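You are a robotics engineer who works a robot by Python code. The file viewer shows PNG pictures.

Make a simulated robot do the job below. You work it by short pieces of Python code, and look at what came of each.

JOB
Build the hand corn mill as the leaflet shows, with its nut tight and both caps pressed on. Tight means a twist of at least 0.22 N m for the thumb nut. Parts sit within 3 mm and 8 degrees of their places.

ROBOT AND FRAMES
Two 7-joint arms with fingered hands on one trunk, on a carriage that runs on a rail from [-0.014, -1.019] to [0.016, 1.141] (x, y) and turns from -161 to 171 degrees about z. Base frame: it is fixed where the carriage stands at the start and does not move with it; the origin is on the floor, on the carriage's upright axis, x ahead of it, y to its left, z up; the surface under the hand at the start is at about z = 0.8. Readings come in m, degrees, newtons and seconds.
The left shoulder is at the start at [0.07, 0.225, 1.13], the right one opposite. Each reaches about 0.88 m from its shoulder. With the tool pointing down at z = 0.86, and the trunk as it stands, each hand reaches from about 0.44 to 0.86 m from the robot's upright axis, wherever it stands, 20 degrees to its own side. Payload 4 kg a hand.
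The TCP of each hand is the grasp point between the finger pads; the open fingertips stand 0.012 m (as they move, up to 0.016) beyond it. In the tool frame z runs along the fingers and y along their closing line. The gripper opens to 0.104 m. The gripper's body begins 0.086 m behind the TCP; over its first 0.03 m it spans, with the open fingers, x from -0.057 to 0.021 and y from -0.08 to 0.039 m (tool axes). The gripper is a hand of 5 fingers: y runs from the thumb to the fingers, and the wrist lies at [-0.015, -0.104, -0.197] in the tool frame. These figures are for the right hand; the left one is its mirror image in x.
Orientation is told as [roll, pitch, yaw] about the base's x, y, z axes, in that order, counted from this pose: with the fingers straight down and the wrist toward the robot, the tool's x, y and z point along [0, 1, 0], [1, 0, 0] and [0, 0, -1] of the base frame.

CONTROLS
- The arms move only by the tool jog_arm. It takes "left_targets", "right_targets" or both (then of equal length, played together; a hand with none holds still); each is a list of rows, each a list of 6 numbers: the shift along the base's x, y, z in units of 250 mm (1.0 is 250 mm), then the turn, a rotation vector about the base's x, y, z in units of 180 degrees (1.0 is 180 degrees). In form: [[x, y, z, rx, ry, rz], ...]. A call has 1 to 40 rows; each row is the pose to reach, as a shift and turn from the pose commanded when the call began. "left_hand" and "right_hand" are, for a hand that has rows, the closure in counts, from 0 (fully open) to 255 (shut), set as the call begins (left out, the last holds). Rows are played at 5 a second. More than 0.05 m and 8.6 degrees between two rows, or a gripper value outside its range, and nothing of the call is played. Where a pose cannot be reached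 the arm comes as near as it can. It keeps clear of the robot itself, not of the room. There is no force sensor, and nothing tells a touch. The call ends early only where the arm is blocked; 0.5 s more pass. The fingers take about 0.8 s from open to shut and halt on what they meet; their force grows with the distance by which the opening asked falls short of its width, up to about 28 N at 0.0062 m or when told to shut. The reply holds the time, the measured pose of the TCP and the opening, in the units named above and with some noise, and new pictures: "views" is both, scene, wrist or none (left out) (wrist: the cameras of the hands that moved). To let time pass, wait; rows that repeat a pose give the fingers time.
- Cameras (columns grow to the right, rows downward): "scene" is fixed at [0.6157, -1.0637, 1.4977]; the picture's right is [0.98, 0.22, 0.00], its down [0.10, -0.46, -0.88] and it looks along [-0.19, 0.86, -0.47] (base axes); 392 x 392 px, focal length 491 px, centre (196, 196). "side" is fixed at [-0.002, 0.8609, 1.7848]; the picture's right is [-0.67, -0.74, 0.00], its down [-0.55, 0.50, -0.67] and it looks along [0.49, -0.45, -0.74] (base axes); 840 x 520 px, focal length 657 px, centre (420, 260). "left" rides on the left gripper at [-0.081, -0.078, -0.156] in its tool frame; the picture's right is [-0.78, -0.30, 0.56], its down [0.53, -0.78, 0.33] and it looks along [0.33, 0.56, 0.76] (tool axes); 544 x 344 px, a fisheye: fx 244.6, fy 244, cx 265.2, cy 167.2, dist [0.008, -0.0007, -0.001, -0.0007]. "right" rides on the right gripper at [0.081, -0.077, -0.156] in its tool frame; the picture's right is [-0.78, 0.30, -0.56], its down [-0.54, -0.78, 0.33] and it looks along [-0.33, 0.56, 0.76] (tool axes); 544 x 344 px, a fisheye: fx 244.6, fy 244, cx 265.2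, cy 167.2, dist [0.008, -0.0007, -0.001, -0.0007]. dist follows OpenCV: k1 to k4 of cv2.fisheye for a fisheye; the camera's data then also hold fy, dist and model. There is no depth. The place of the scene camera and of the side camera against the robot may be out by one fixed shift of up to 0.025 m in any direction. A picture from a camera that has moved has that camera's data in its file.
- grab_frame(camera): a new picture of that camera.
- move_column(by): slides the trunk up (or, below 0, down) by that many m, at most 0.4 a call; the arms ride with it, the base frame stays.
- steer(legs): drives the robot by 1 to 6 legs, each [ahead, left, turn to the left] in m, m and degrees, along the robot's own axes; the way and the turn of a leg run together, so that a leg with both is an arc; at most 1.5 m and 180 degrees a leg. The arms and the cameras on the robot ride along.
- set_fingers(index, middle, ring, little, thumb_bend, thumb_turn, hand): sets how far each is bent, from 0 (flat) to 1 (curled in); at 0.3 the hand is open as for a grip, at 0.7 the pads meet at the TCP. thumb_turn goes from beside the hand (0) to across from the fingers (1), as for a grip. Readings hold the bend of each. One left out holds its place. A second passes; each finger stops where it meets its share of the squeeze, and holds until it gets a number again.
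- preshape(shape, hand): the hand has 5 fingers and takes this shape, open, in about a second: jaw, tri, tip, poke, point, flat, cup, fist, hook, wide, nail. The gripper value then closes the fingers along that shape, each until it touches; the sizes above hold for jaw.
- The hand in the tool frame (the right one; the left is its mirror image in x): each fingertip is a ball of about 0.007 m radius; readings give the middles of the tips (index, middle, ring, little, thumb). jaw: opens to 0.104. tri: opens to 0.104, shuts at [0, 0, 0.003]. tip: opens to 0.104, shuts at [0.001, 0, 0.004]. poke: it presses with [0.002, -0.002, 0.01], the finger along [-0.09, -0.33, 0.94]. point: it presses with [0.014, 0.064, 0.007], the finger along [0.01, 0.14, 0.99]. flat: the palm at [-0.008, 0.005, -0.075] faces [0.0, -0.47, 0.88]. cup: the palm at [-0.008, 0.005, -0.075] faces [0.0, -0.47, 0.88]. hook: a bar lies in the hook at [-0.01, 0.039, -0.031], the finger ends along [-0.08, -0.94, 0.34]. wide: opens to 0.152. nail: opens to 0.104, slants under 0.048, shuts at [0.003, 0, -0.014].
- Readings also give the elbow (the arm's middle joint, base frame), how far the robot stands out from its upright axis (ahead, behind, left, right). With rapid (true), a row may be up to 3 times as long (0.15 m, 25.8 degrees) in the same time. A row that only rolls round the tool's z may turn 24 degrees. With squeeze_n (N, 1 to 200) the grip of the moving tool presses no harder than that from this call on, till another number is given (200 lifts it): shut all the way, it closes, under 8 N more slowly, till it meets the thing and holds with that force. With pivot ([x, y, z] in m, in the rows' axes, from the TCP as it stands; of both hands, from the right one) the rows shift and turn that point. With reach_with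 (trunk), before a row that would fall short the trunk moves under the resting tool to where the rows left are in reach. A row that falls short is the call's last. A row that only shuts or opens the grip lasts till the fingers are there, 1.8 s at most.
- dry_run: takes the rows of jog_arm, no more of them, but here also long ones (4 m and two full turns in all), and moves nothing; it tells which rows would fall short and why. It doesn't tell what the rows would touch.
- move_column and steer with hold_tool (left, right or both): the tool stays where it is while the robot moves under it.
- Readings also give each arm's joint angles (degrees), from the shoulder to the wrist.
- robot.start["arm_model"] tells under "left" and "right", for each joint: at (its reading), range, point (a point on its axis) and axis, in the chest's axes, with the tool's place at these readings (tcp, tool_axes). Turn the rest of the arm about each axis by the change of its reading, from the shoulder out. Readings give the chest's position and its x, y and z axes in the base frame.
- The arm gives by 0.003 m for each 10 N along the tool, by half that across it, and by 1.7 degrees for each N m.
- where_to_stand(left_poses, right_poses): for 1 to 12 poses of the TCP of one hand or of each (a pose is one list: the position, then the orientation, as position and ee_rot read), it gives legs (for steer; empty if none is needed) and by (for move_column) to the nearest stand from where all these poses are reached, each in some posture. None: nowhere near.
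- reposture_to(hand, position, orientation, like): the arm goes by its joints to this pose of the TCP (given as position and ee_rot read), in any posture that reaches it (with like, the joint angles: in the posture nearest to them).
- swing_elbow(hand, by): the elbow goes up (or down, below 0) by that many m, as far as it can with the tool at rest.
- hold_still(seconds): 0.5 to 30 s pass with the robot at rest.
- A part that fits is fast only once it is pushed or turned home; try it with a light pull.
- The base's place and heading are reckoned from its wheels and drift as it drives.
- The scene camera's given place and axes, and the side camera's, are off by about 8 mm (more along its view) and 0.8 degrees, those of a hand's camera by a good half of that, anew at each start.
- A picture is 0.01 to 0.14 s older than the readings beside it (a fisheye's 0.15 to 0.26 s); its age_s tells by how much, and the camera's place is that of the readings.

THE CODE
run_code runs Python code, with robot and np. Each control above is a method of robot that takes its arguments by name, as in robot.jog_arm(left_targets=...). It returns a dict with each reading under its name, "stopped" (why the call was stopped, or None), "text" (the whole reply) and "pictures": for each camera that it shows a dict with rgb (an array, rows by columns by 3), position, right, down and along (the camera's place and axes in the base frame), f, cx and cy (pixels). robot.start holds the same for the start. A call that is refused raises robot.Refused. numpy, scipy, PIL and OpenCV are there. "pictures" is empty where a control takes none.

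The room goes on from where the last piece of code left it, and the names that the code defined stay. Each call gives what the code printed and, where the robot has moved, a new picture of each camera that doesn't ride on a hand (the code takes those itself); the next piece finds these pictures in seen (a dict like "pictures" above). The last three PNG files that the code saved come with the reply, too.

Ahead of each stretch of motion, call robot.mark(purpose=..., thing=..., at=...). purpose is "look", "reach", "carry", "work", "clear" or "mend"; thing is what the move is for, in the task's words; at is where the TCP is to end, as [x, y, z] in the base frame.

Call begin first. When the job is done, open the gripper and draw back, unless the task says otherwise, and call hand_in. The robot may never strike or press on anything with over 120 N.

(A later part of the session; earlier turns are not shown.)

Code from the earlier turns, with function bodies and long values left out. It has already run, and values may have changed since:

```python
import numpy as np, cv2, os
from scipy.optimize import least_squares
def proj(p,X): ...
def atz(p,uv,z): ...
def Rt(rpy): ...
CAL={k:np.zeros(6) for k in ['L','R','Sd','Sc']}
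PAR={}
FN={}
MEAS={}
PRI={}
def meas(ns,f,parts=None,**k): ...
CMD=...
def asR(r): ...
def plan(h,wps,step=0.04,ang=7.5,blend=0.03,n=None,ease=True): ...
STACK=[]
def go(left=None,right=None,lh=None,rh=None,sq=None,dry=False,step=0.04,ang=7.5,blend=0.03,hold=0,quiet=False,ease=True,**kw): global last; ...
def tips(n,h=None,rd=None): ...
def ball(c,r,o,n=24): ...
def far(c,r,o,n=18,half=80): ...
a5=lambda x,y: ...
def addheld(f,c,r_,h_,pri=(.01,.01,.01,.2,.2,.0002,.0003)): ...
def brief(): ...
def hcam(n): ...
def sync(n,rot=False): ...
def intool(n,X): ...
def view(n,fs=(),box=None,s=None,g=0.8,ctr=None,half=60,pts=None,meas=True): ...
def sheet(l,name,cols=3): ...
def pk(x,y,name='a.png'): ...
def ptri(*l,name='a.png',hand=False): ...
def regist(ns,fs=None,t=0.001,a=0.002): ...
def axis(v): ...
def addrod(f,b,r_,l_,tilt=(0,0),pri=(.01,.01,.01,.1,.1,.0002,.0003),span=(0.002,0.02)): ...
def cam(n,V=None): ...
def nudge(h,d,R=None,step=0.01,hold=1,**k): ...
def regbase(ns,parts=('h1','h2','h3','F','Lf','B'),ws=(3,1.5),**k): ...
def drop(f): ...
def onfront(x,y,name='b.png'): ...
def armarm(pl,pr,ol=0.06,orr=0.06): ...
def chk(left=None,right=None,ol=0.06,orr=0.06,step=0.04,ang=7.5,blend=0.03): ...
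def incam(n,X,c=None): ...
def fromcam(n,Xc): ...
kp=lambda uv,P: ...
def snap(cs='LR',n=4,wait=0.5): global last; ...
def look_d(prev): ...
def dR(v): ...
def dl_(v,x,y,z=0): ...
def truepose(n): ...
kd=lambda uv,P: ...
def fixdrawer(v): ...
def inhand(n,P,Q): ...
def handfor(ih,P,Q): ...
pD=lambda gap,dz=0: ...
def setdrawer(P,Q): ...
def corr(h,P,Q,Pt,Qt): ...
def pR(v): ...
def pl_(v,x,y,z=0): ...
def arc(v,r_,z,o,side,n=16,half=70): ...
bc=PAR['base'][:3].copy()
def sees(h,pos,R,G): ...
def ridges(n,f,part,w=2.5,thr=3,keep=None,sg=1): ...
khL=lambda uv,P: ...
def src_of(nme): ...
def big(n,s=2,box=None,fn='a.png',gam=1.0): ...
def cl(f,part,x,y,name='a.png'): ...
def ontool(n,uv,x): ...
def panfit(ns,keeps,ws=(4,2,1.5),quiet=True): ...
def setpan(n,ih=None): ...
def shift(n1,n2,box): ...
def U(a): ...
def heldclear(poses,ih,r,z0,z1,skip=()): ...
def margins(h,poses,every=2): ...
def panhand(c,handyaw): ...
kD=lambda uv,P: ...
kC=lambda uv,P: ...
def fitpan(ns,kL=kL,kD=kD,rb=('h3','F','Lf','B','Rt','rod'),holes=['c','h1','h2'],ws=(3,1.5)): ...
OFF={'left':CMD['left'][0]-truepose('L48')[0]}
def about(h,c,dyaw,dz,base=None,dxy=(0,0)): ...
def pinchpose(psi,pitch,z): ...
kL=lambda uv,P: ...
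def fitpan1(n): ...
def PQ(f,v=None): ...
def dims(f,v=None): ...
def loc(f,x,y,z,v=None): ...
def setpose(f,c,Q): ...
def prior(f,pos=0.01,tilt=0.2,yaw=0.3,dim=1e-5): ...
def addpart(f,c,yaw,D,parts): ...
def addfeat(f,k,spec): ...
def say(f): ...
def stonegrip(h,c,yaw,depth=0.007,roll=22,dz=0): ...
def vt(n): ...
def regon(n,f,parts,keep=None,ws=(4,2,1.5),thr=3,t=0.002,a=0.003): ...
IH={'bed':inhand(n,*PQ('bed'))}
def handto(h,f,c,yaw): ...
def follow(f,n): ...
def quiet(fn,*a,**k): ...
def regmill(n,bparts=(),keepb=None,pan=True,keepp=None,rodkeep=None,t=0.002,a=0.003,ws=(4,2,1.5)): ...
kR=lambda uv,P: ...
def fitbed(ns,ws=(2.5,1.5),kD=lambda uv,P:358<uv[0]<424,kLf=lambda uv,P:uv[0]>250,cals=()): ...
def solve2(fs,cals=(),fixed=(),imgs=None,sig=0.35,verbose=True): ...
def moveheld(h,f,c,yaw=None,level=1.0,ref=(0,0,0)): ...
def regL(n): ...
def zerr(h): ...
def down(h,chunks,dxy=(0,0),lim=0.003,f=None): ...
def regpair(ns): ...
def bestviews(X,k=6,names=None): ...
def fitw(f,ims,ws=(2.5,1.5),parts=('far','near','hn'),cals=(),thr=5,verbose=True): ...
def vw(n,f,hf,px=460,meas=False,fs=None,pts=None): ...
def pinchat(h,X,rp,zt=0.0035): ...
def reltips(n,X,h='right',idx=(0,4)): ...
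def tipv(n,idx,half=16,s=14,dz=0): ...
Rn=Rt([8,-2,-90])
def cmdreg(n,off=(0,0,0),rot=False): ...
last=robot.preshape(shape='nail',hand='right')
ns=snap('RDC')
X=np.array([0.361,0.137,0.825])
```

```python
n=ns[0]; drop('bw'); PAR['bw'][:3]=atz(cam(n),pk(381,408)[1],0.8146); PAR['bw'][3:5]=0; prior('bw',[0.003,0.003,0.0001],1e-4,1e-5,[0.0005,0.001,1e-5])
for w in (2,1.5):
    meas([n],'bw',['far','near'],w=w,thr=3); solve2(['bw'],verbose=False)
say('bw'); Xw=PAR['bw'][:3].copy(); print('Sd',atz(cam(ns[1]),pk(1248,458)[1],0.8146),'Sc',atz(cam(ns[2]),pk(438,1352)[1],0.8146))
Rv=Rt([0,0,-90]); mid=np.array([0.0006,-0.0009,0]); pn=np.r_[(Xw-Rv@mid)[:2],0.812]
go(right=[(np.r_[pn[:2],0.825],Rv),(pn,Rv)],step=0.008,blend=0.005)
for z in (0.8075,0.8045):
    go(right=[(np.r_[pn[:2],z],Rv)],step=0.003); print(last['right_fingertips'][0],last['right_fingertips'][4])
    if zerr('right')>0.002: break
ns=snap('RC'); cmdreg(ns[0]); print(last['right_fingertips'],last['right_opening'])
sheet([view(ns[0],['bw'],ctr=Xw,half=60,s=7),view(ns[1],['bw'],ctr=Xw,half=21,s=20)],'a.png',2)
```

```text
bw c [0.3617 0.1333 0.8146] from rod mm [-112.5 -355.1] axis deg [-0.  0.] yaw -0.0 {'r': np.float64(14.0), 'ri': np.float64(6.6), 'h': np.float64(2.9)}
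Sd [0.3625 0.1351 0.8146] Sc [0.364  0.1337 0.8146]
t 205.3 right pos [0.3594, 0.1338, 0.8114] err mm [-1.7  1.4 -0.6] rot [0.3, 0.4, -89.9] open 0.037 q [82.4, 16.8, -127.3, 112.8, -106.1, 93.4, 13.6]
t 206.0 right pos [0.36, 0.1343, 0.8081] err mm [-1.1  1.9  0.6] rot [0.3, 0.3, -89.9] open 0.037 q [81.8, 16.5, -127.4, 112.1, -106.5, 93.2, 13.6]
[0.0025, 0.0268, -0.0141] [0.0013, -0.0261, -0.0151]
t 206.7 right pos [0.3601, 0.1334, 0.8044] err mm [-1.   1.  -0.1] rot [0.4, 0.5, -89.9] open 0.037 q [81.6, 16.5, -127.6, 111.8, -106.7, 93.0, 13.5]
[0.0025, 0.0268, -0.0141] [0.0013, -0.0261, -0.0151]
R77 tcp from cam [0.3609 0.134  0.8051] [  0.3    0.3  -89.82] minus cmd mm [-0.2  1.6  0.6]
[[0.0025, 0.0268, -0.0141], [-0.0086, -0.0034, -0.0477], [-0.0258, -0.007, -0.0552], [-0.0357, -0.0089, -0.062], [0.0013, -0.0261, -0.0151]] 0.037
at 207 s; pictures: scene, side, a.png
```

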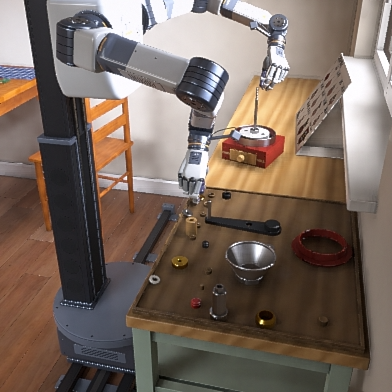

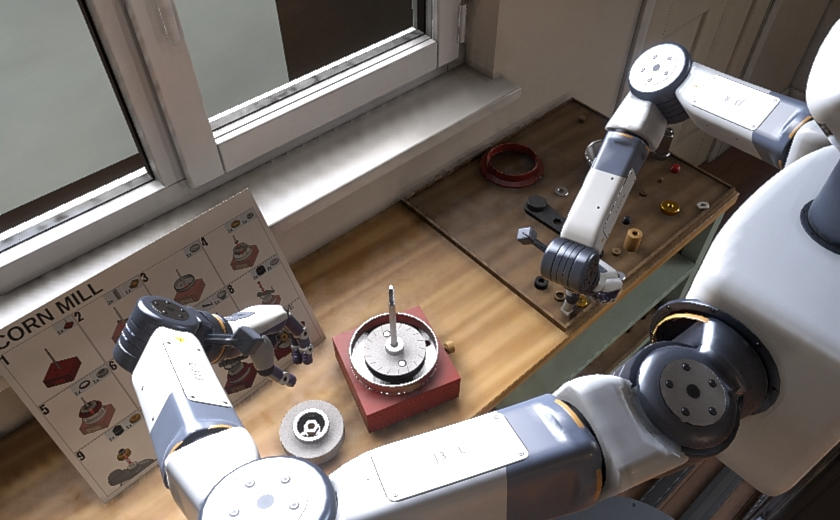

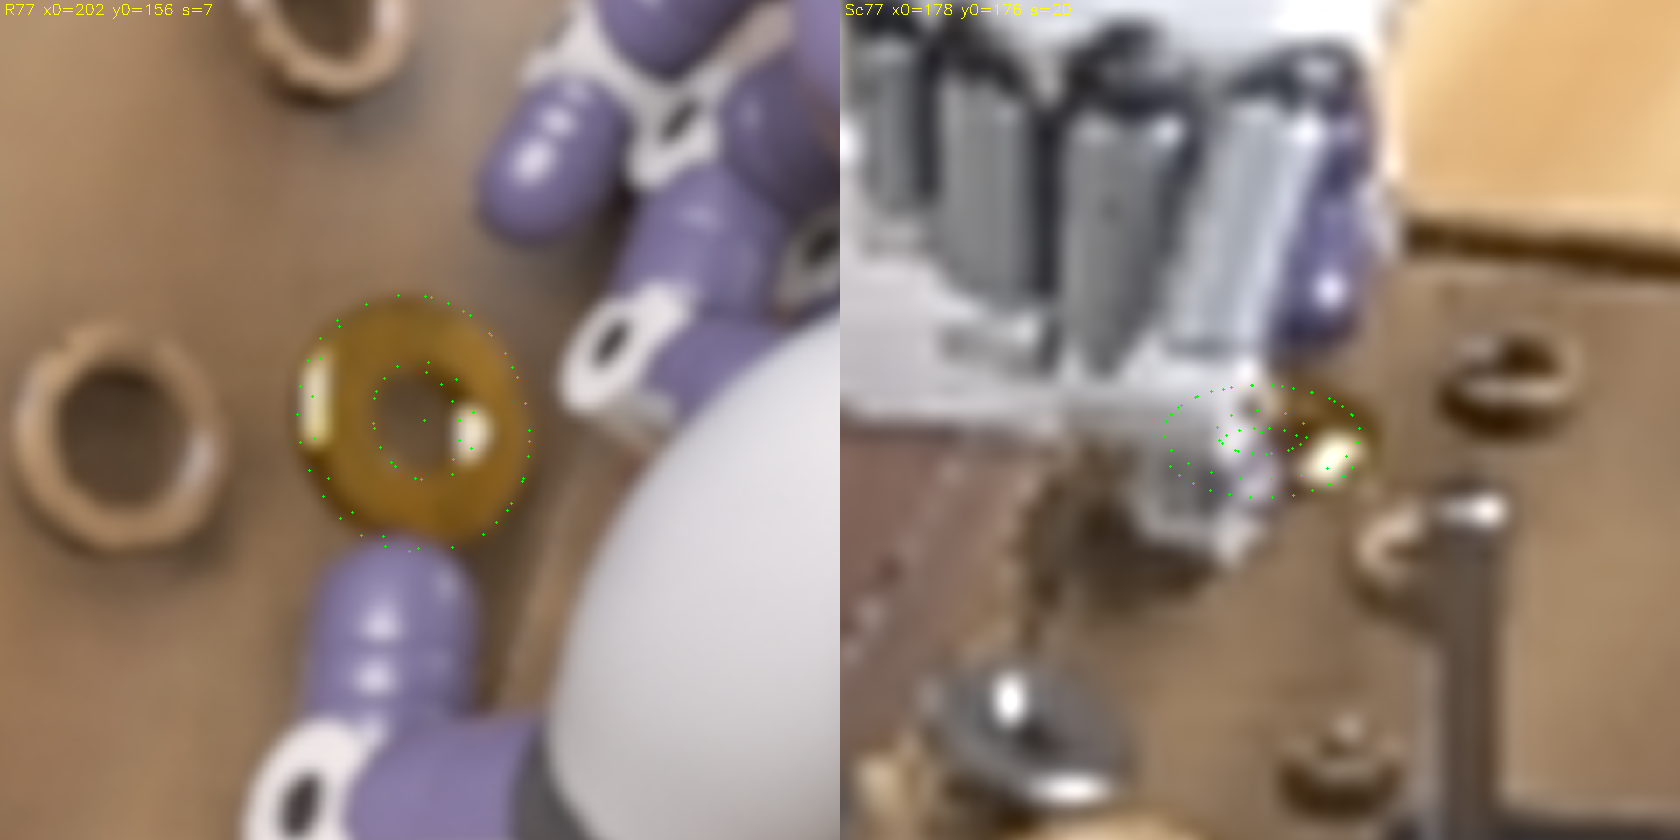

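```python
def truez(n,f,parts=('far','near'),keep=None,thr=3):
    # height of the hand against a known part, from the hand camera, x and y held
    cmdreg(n); c0=CAL[n].copy(); meas([n],f,parts,w=2,thr=thr,keep=keep); ms=[k for k in MEAS if k[0]==n and k[1]==f]
    def F(x):
        C=cam(n,{'cal'+n:c0+np.r_[x,0,0,0]}); e=np.concatenate([((proj(C,FN[f][k[2]](PAR[f],C['position'])[0][MEAS[k][0]])-MEAS[k][1])*MEAS[k][2]).sum(1) for k in ms])/0.35
        return np.r_[np.sign(e)*np.sqrt(2*np.log1p(e*e/2)),x/np.array([0.0002,0.0002,0.01])]
    x=least_squares(F,np.zeros(3),x_scale=1e-3).x; return np.round(x*1000,1)
print(truez('R77','bw'))
for z in (0.8022,0.8002):
    go(right=[(np.r_[pn[:2],z],Rv)],step=0.003); n=snap('R')[0]; t_=truez(n,'bw'); print(z,t_,last['right_fingertips'][0],last['right_fingertips'][4])
    if t_[2]>1.0: break
sheet([view('R77',['bw'],ctr=Xw,half=60,s=7),view(n,['bw'],ctr=Xw,half=60,s=7)],'a.png',2)
```

```text
[-0.   0.   0.3]
t 207.8 right pos [0.3599, 0.1324, 0.8033] err mm [-1.2  0.   1.1] rot [0.4, 0.5, -89.9] open 0.037 q [81.3, 16.4, -127.8, 111.5, -106.9, 92.8, 13.5]
R78 tcp from cam [0.3597 0.1336 0.803 ] [  0.29   0.39 -89.83] minus cmd mm [-1.4  1.3  0.8]
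0.8022 [ 0.   0.1 -0. ] [0.0025, 0.0268, -0.0141] [0.0013, -0.0261, -0.0151]
t 208.7 right pos [0.3599, 0.1344, 0.8004] err mm [-1.2  2.   0.2] rot [0.5, 0.2, -89.9] open 0.037 q [81.1, 16.3, -127.8, 111.3, -107.1, 92.8, 13.5]
R79 tcp from cam [0.3611 0.1333 0.8011] [  0.47   0.26 -89.97] minus cmd mm [0.  0.9 0.9]
0.8002 [ 0.1 -0.   0.8] [0.0025, 0.0268, -0.0141] [0.0013, -0.0261, -0.0151]
at 209 s; pictures: scene, side, a.png
```

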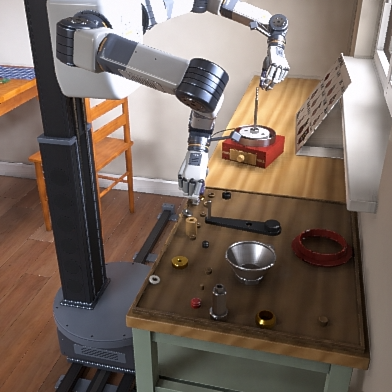

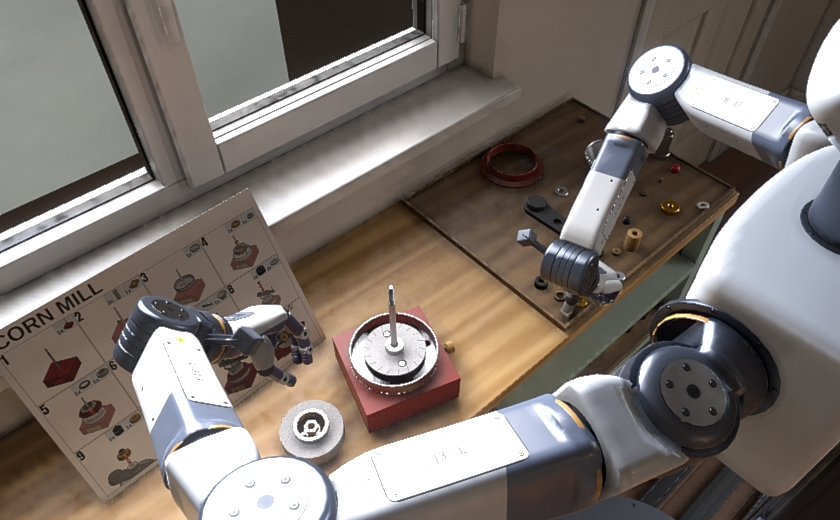

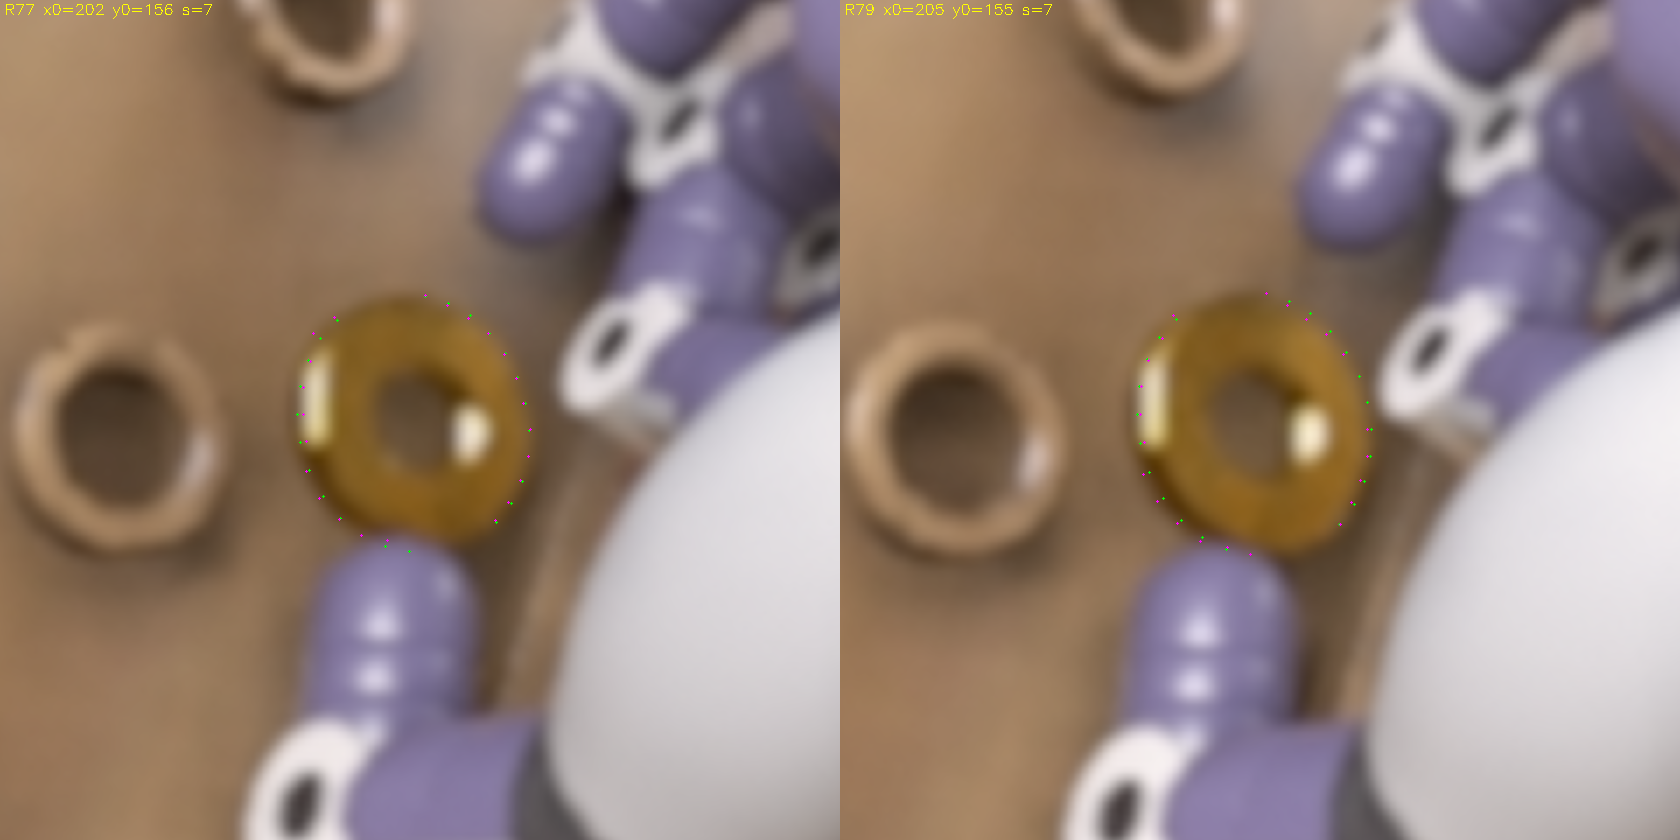

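```python
go(right=[(np.r_[pn[:2],0.7992],Rv)],step=0.003)
go(right=[(CMD['right'][0],Rv)],rh=255,sq=5,hold=0)
na=snap('R')[0]; print(last['right_fingertips'],last['right_opening'])
sheet([view('R79',[],box=(205,155,325,275),s=7),view(na,[],box=(205,155,325,275),s=7)],'a.png',2)
```

```text
t 209.6 right pos [0.3598, 0.1341, 0.8003] err mm [-1.3  1.7  1.1] rot [0.5, 0.1, -89.9] open 0.0368 q [81.1, 16.3, -127.9, 111.3, -107.1, 92.8, 13.5]
t 210.3 right pos [0.3595, 0.1348, 0.8002] err mm [-1.6  2.4  1. ] rot [0.5, 0.0, -89.9] open 0.0267 q [81.0, 16.0, -127.9, 111.2, -107.1, 93.0, 13.7]
R80 tcp from cam [0.3609 0.1343 0.8   ] [  0.5    0.14 -89.79] minus cmd mm [-0.2  1.9  0.8]
[[0.0032, 0.0169, -0.0146], [-0.0089, -0.0039, -0.0495], [-0.0248, -0.0069, -0.0569], [-0.0361, -0.0079, -0.0624], [0.0013, -0.0207, -0.0148]] 0.0225
at 211 s; pictures: scene, side, a.png
```

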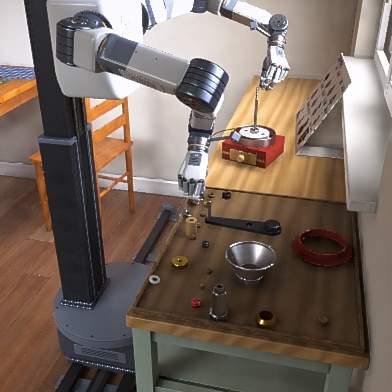

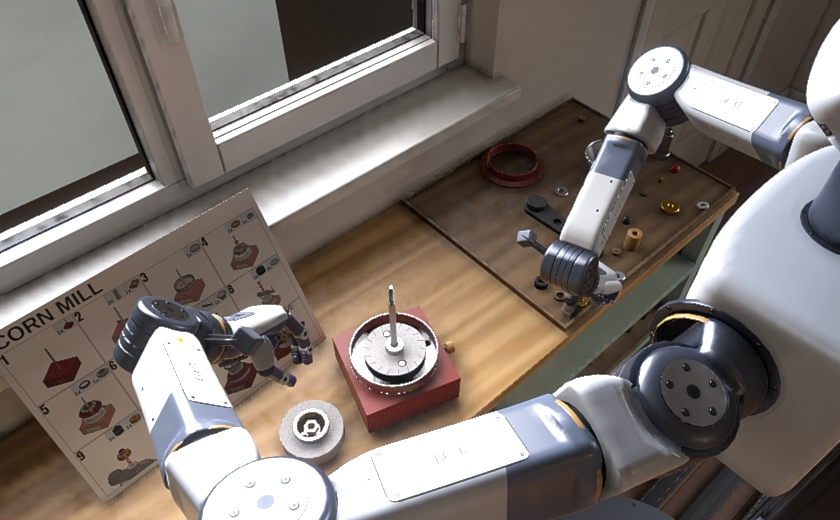

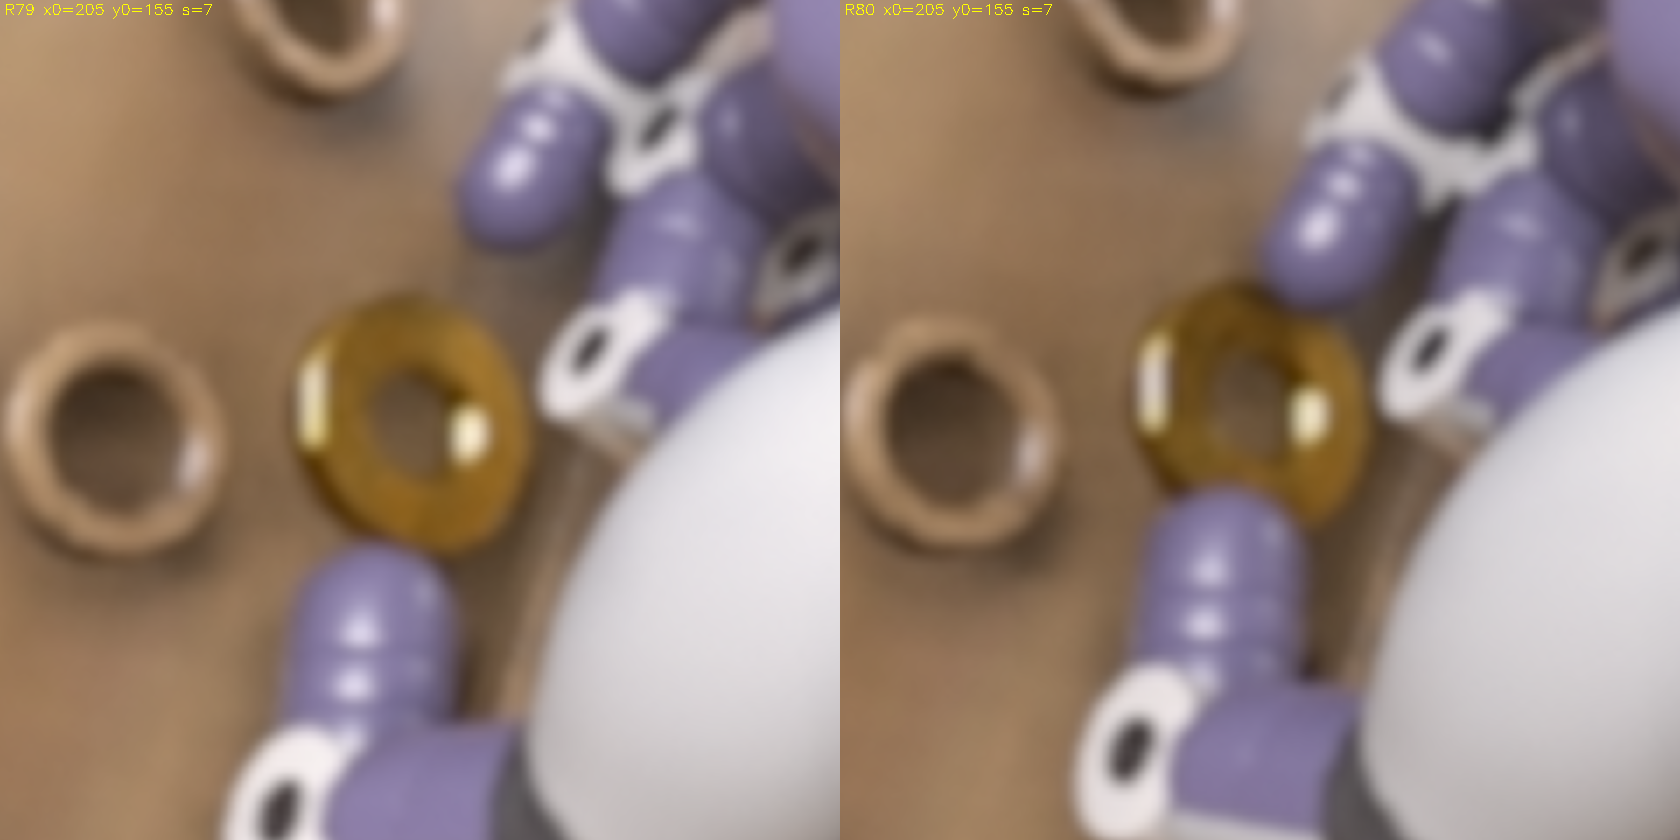

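```python
robot.mark(purpose='carry',thing='brass washer',at=[float(bc[0]),float(bc[1]),0.89])
nudge('right',[0,0,0.026],step=0.008,hold=0)
ns=snap('RDC'); print(last['right_fingertips'],last['right_opening'])
X=Xw+[0,0,0.026]
sheet([view('R80',[],box=(205,155,325,275),s=7),view(ns[0],[],box=(205,155,325,275),s=7),view(ns[1],[],ctr=X,half=30,s=14),view(ns[2],[],ctr=X,half=21,s=20)],'a.png',2)
```

```text
t 212.3 right pos [0.3606, 0.1338, 0.8257] err mm [-0.5  1.4  0.5] rot [0.4, 0.2, -89.9] open 0.021 q [83.7, 17.3, -126.3, 114.4, -104.9, 94.7, 13.9]
R81 tcp from cam [0.3609 0.1333 0.8253] [  0.42   0.14 -89.95] minus cmd mm [-0.2  0.9  0.1]
[[0.0025, 0.0183, -0.0143], [-0.0094, -0.003, -0.0567], [-0.0252, -0.0063, -0.0643], [-0.0359, -0.007, -0.0688], [0.003, -0.0197, -0.0155]] 0.021
at 213 s; pictures: scene, side, a.png
```

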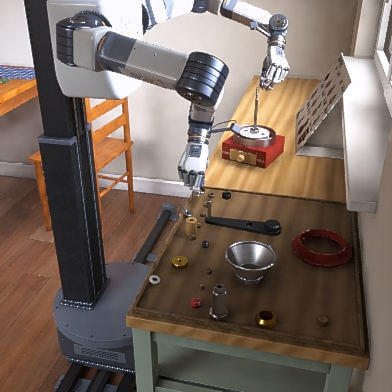

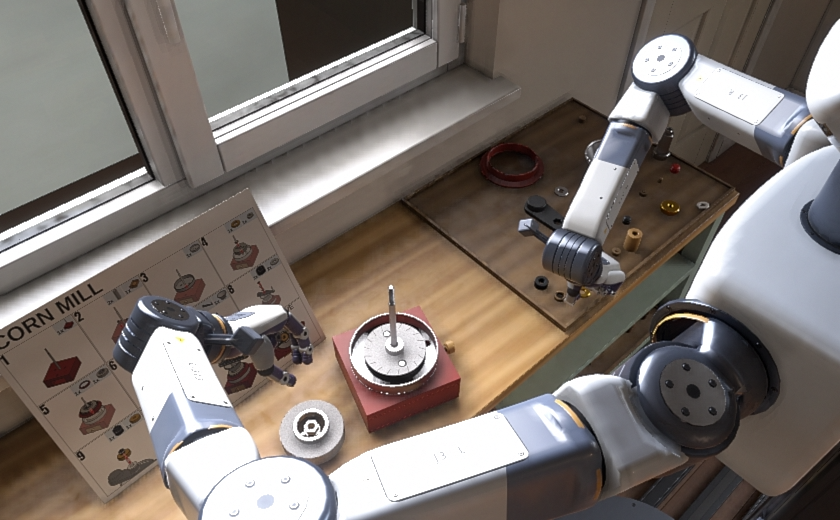

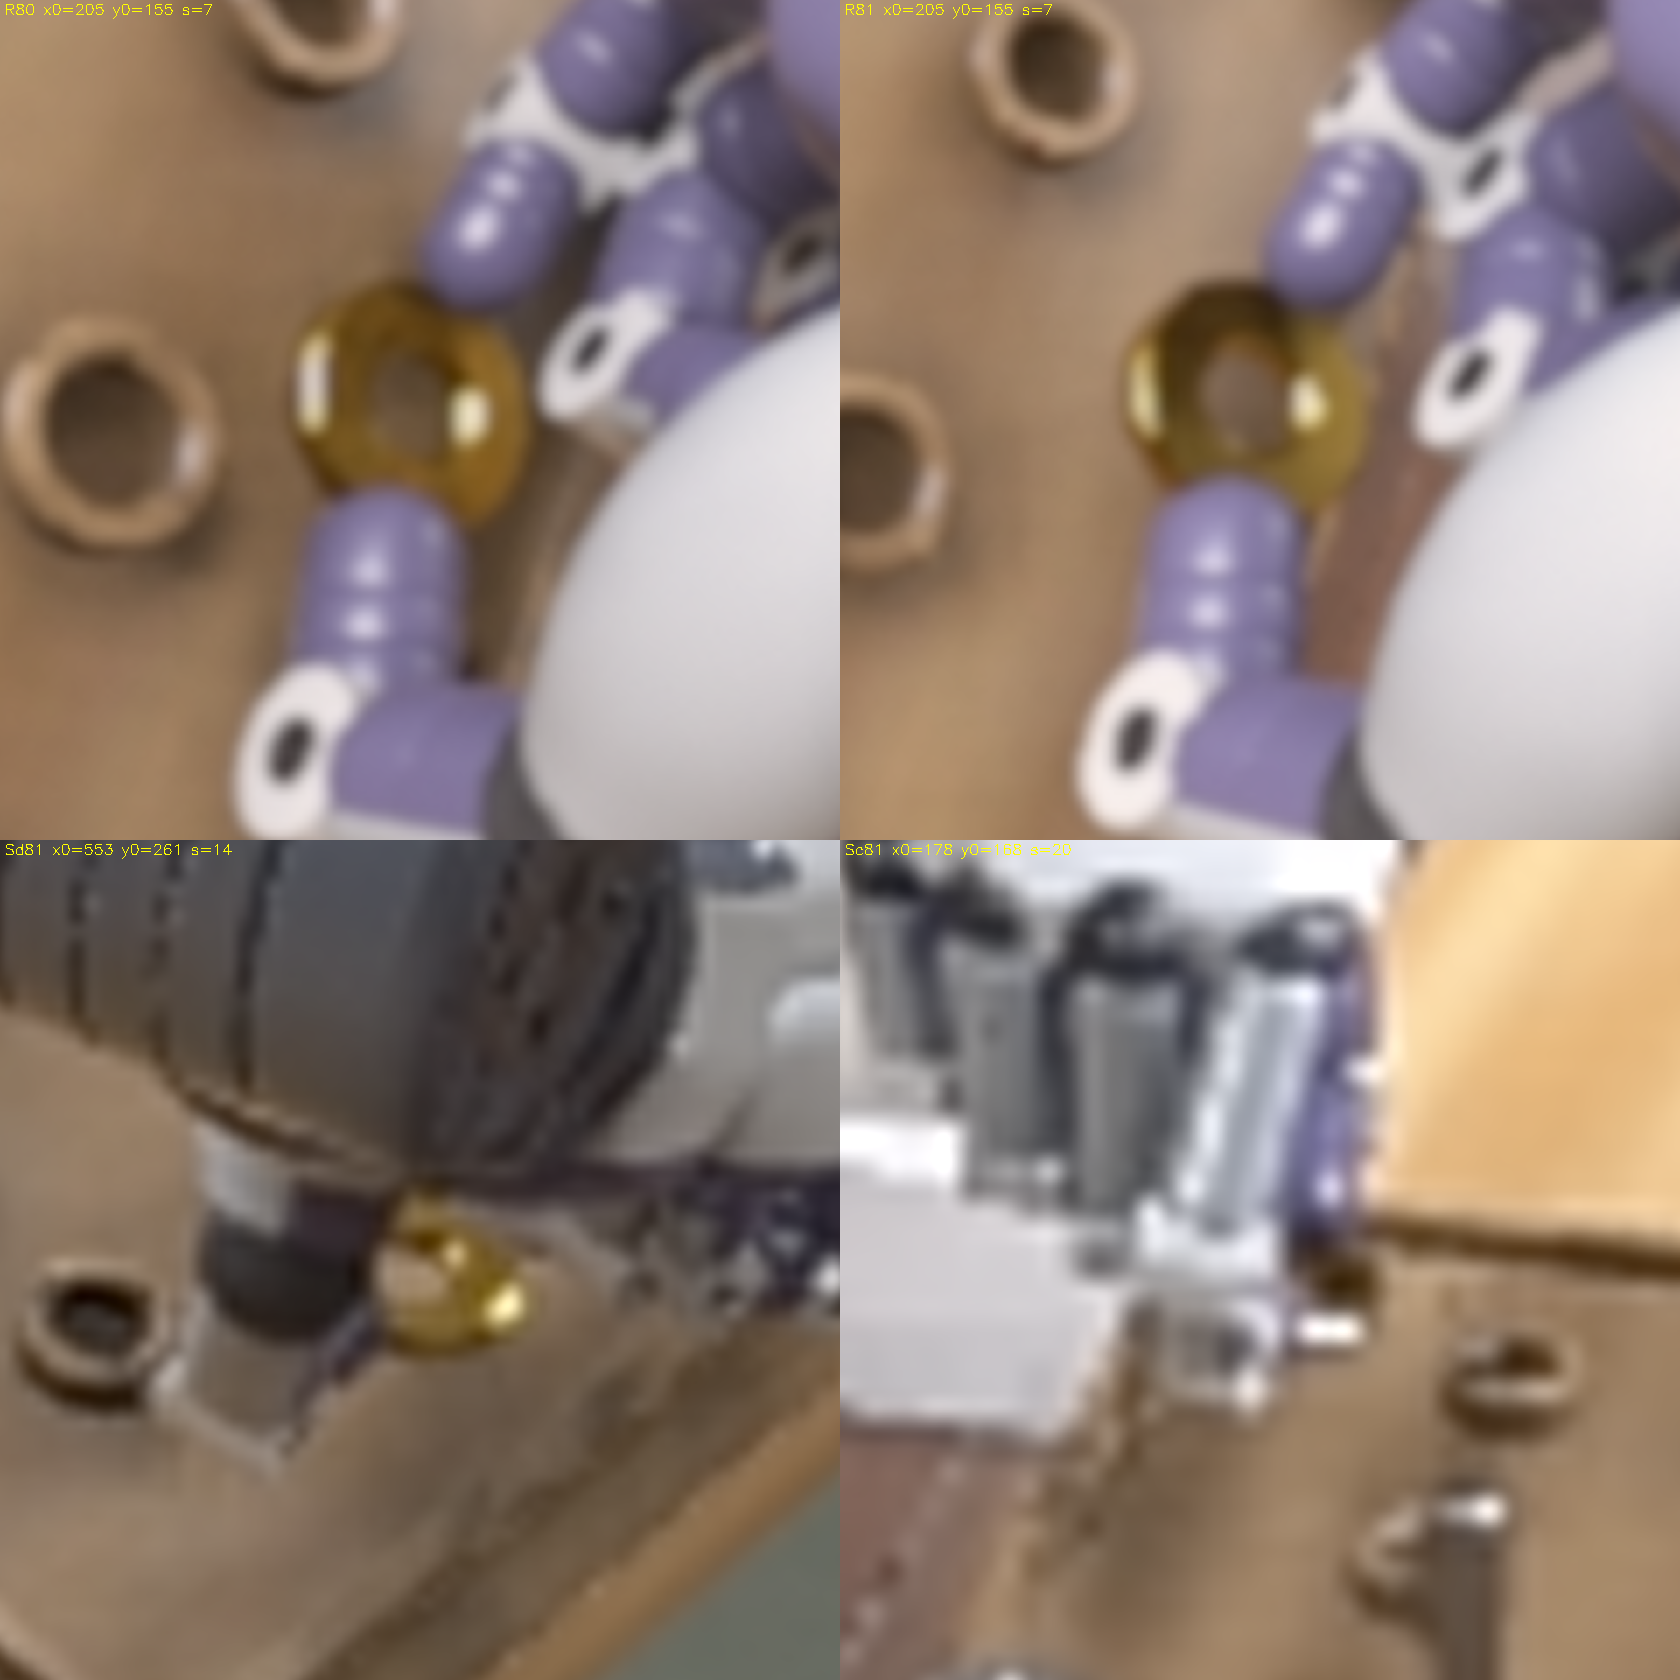

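```python
n='R81'; cmdreg(n); drop('bw'); PAR['bw'][:3]=Xw+[0,0,0.025]; PAR['bw'][6]=0.0138; prior('bw',[0.003,0.003,0.0005],0.1,1e-5,[1e-4,0.001,1e-5])
kW=lambda uv,P: uv[1]<222 and not(uv[0]>265 and uv[1]<201)
for w in (3,1.5):
    meas([n],'bw',['far','near'],w=w,thr=3,keep=kW); solve2(['bw'],verbose=False)
say('bw'); IH['bw']=inhand(n,*PQ('bw')); print(IH['bw'][0])
OFF['right']=np.array([0.0008,-0.0032,-0.0005])
def heldat(h,f,c,rp,off=None):
    R=asR(rp); return np.array(c)-R@IH[f][0]+(OFF[h] if off is None else off),R
wr=[(CMD['right'][0]+[0.01,0,0.04],None),heldat('right','bw',[0.43,0.20,0.98],[4,0,-55]),heldat('right','bw',[0.48,0.36,1.07],[10,0,5]),heldat('right','bw',[bc[0],bc[1],1.064],[12,0,28])]
pl=plan('right',wr,step=0.035,blend=0.04); print(margins('right',pl),heldclear(pl,IH['bw'],0.014,-0.003,0)); chk(right=wr,step=0.035,blend=0.04,ol=0.017,orr=0.02)
```

```text
bw c [0.3628 0.1321 0.8396] from rod mm [-111.4 -356.3] axis deg [-0.3  6.1] yaw -0.0 {'r': np.float64(13.8), 'ri': np.float64(6.6), 'h': np.float64(2.9)}
[ 0.0018  0.0003 -0.0144]
[19, 17, 20, 21, 21, 22, 26, 32, 28, 24, 24] {'table': (0.048, 0), 'rod': (0.014, 17)}
right 19 rows {'table': (0.028, 0, 23), 'rod': (0.004, 17, 14)}
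arm-arm (np.float64(0.111), 18)
every row is in reach
right
at 213 s; pictures: scene, side
```

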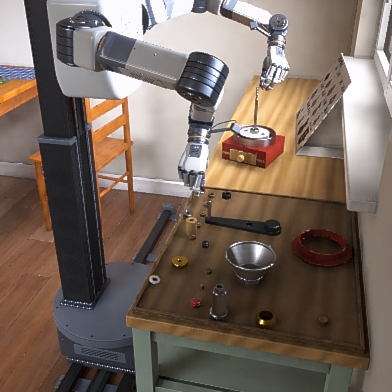

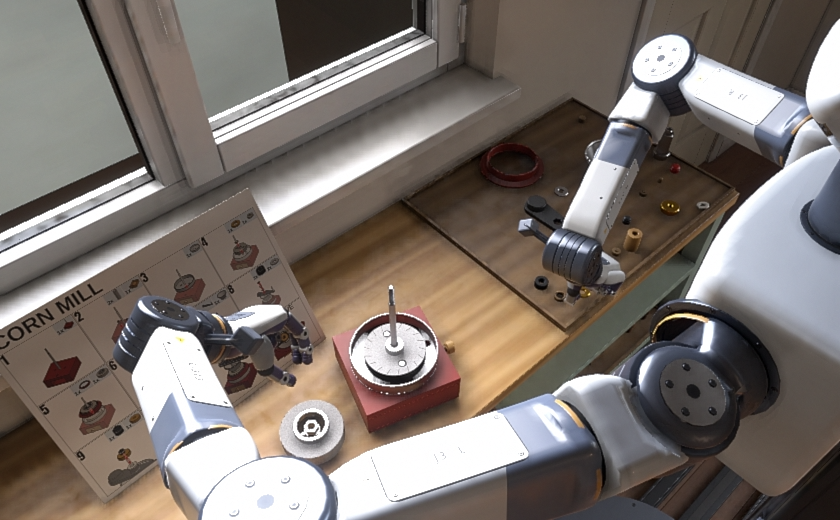

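```python
go(right=wr,step=0.035,blend=0.04)
ns=snap('LRDC'); print(last['right_opening']); regpair(ns); follow('bw',ns[1])
tipP=np.r_[bc[:2],1.045]
sheet([view(ns[1],['bw','base'],ctr=PAR['bw'][:3],half=60,s=7),view(ns[2],['bw','base'],ctr=tipP+[0,0,0.01],half=30,s=14),view(ns[0],['bw','base'],ctr=tipP+[0,0,0.005],half=35,s=12),view(ns[3],['bw','base'],ctr=tipP+[0,0,0.01],half=21,s=20)],'a.png',2)
```

```text
t 216.9 right pos [0.4744, 0.4878, 1.0518] err mm [0.3 1.7 2.7] rot [12.1, 0.1, 28.3] open 0.0212 q [105.3, -0.2, -105.5, 96.2, -112.3, 51.7, -94.2]
L82 tcp from cam [0.4777 0.656  0.9989] [-22.22  -0.43 -60.31] minus cmd mm [ 1.3 -1.5 -1.1]
R82 tcp from cam [0.4755 0.4867 1.0509] [12.26  0.12 28.18] minus cmd mm [1.3 0.5 1.9]
0.0212
at 217 s; pictures: scene, side, a.png
```

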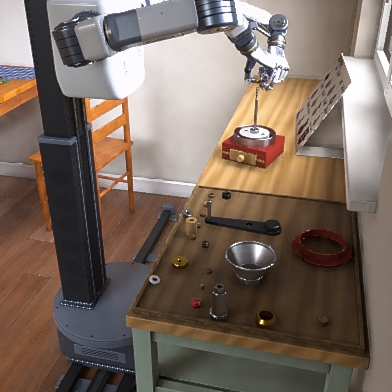

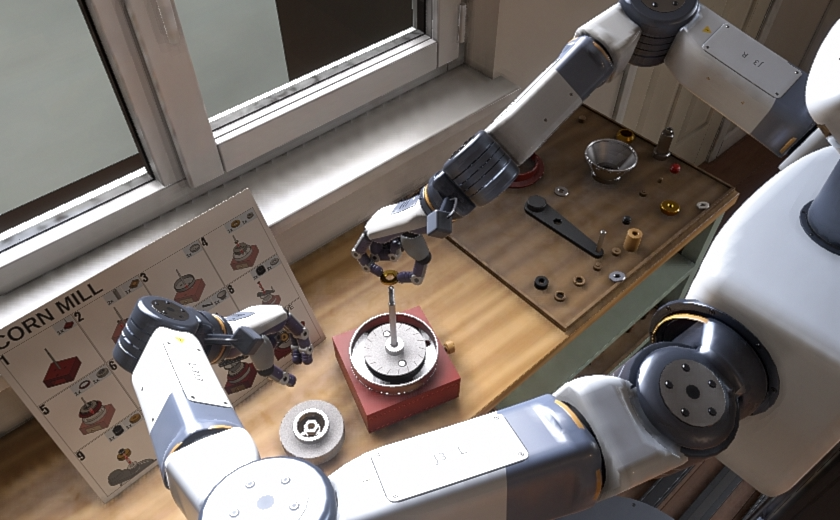

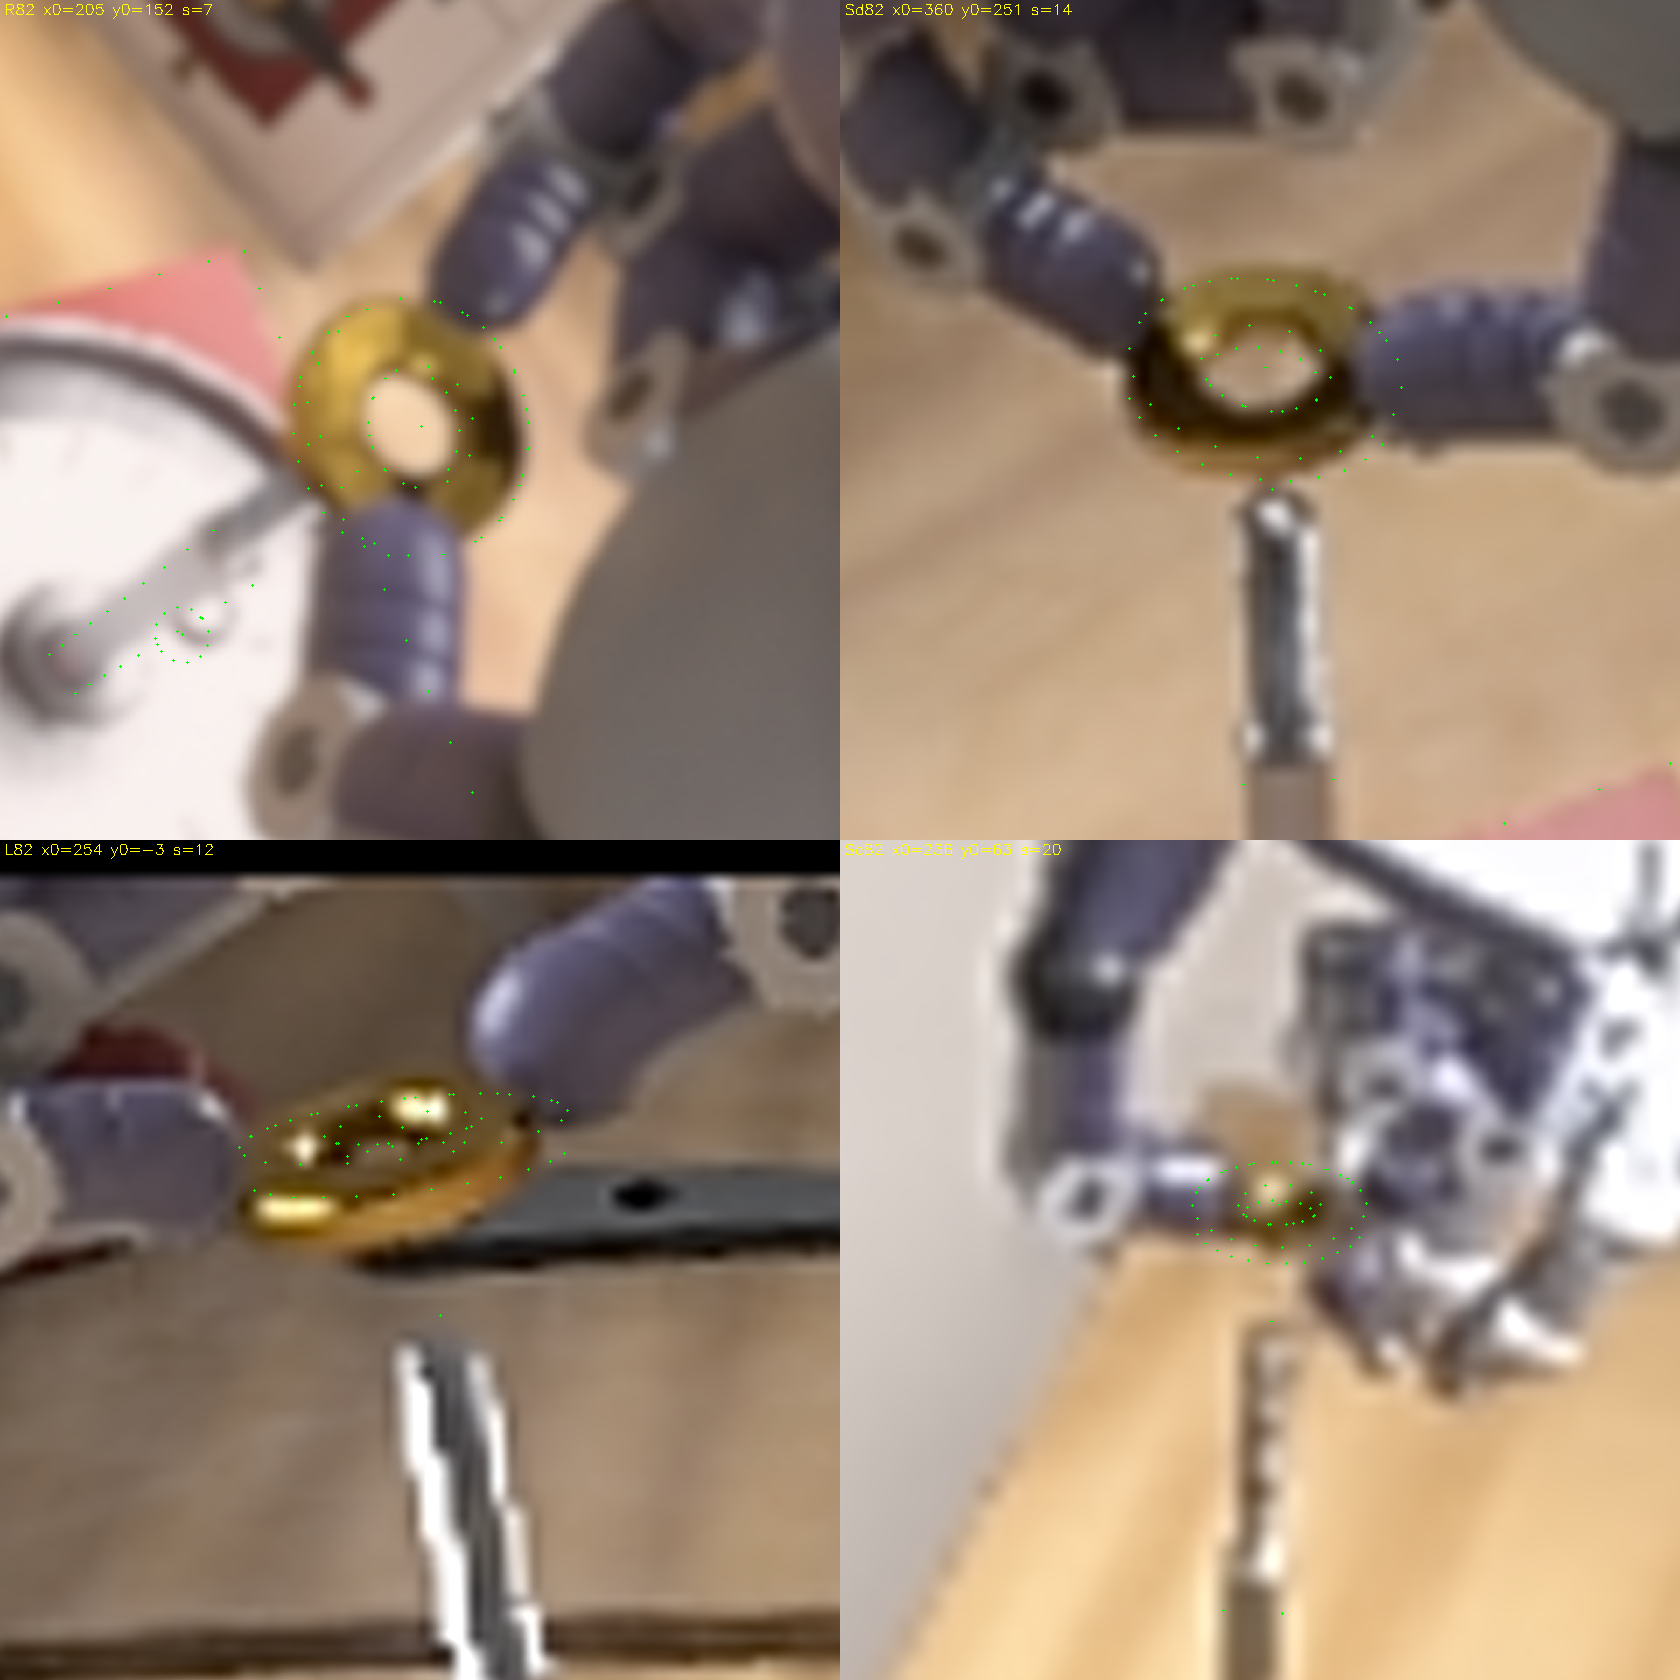

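```python
addpart('thr',tipP,0,dict(r=0.004),dict(sil=('sil','0,0,-0.03,-0.006,r',6)))
def regLrod(n,keepp=None,thr=True):
    for w in (2.5,1.5):
        meas([n],'base',('Lf','B','F'),w=w,keep=lambda uv,P:uv[0]>345 or uv[1]>182 and uv[0]>285); meas([n],'base',['rod'],w=w,keep=lambda uv,P:P[2]>STACK[-1][1]+0.02); 
        if thr: meas([n],'thr',['sil'],w=w)
        quiet(regist,[n],['base','thr'],0.002,0.003)
    print('reg',n,np.round(CAL[n]*1000,1))
regLrod('L82')
regmill('R82',('Lf','B'),keepb=lambda uv,P:uv[0]<240 and uv[1]<330,keepp=lambda uv,P:uv[0]<235,rodkeep=lambda uv,P:0.92<P[2]<1.0,ws=(3,1.5))
prior('bw',0.004,0.2,1e-5,[1e-4,0.0005,1e-5]); PAR['bw'][7]=0.0055; PRI['bw'][0][7]=0.0055
cl('bw','cc',1262,362); PAR['bw'][:3]=ptri((1262,362),(385,1150)); drop('bw')
for w in (2.5,1.5):
    meas(['R82'],'bw',['far','near'],w=w,thr=4,keep=kW); meas(['R82','Sd82'],'bw',['hn','hf'],w=min(w,1.5),thr=6)
    meas(['Sd82'],'bw',['far','near'],w=w,thr=4,keep=lambda uv,P:383<uv[0]<396); meas(['L82'],'bw',['far','near'],w=w,thr=4,keep=lambda uv,P:277<uv[0]<294 or uv[1]>27)
    solve2(['bw'],['R82','L82'],['base','pan','thr'],verbose=w<2)
say('bw'); print('hole mid from tip',np.round((loc('bw',0,0,-0.0015)-tipP)*1000,1),'cmd-true',np.round((CMD['right'][0]-truepose('R82')[0])*1000,1))
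sheet([view(ns[1],['bw','base'],ctr=PAR['bw'][:3],half=60,s=7),view(ns[2],['bw','thr'],ctr=tipP+[0,0,0.01],half=30,s=14),view(ns[0],['bw','thr'],ctr=tipP+[0,0,0.005],half=35,s=12),view(ns[3],['bw','thr'],ctr=tipP+[0,0,0.01],half=21,s=20)],'a.png',2)
```

```text
reg L82 [-0.8 -1.  -0.6 -0.2 -2.9  1.4]
reg R82 [-1.1  0.9 -2.4  0.4  0.3 -1.9] cmd-true [-0.1 -1.3  0.6]
tri [0.4755 0.4875 1.0625] res mm [0.4 0.4]
calR82 [ 0.   0.9 -1.3 -0.1  3.8 -1.6] +- [0.6 0.5 0.5 1.6 1.7 2.3]
calL82 [-1.  -0.5  1.2  1.2 -4.1  0.9] +- [0.7 0.8 0.7 2.3 1.7 2.3]
bw [ 475.8  487.4 1062.9   69.3   58.7 2050.2] +- [ 0.4  0.2  0.5 12.5 16.2  0. ]
{('L82', 'base'): (26, 0.22), ('L82', 'thr'): (12, 0.4), ('R82', 'base'): (30, 0.23), ('R82', 'pan'): (35, 0.24), ('R82', 'bw'): (24, 0.3), ('Sd82', 'bw'): (25, 0.19), ('L82', 'bw'): (12, 0.31)}
bw c [0.4758 0.4874 1.0629] from rod mm [ 1.7 -1. ] axis deg [ 3.4 -4. ] yaw 117.5 {'r': np.float64(13.8), 'ri': np.float64(5.9), 'h': np.float64(2.9)}
hole mid from tip [ 1.6 -0.9 16.4] cmd-true [-0.7 -1.3 -0.2]
at 217 s; pictures: a.png
```

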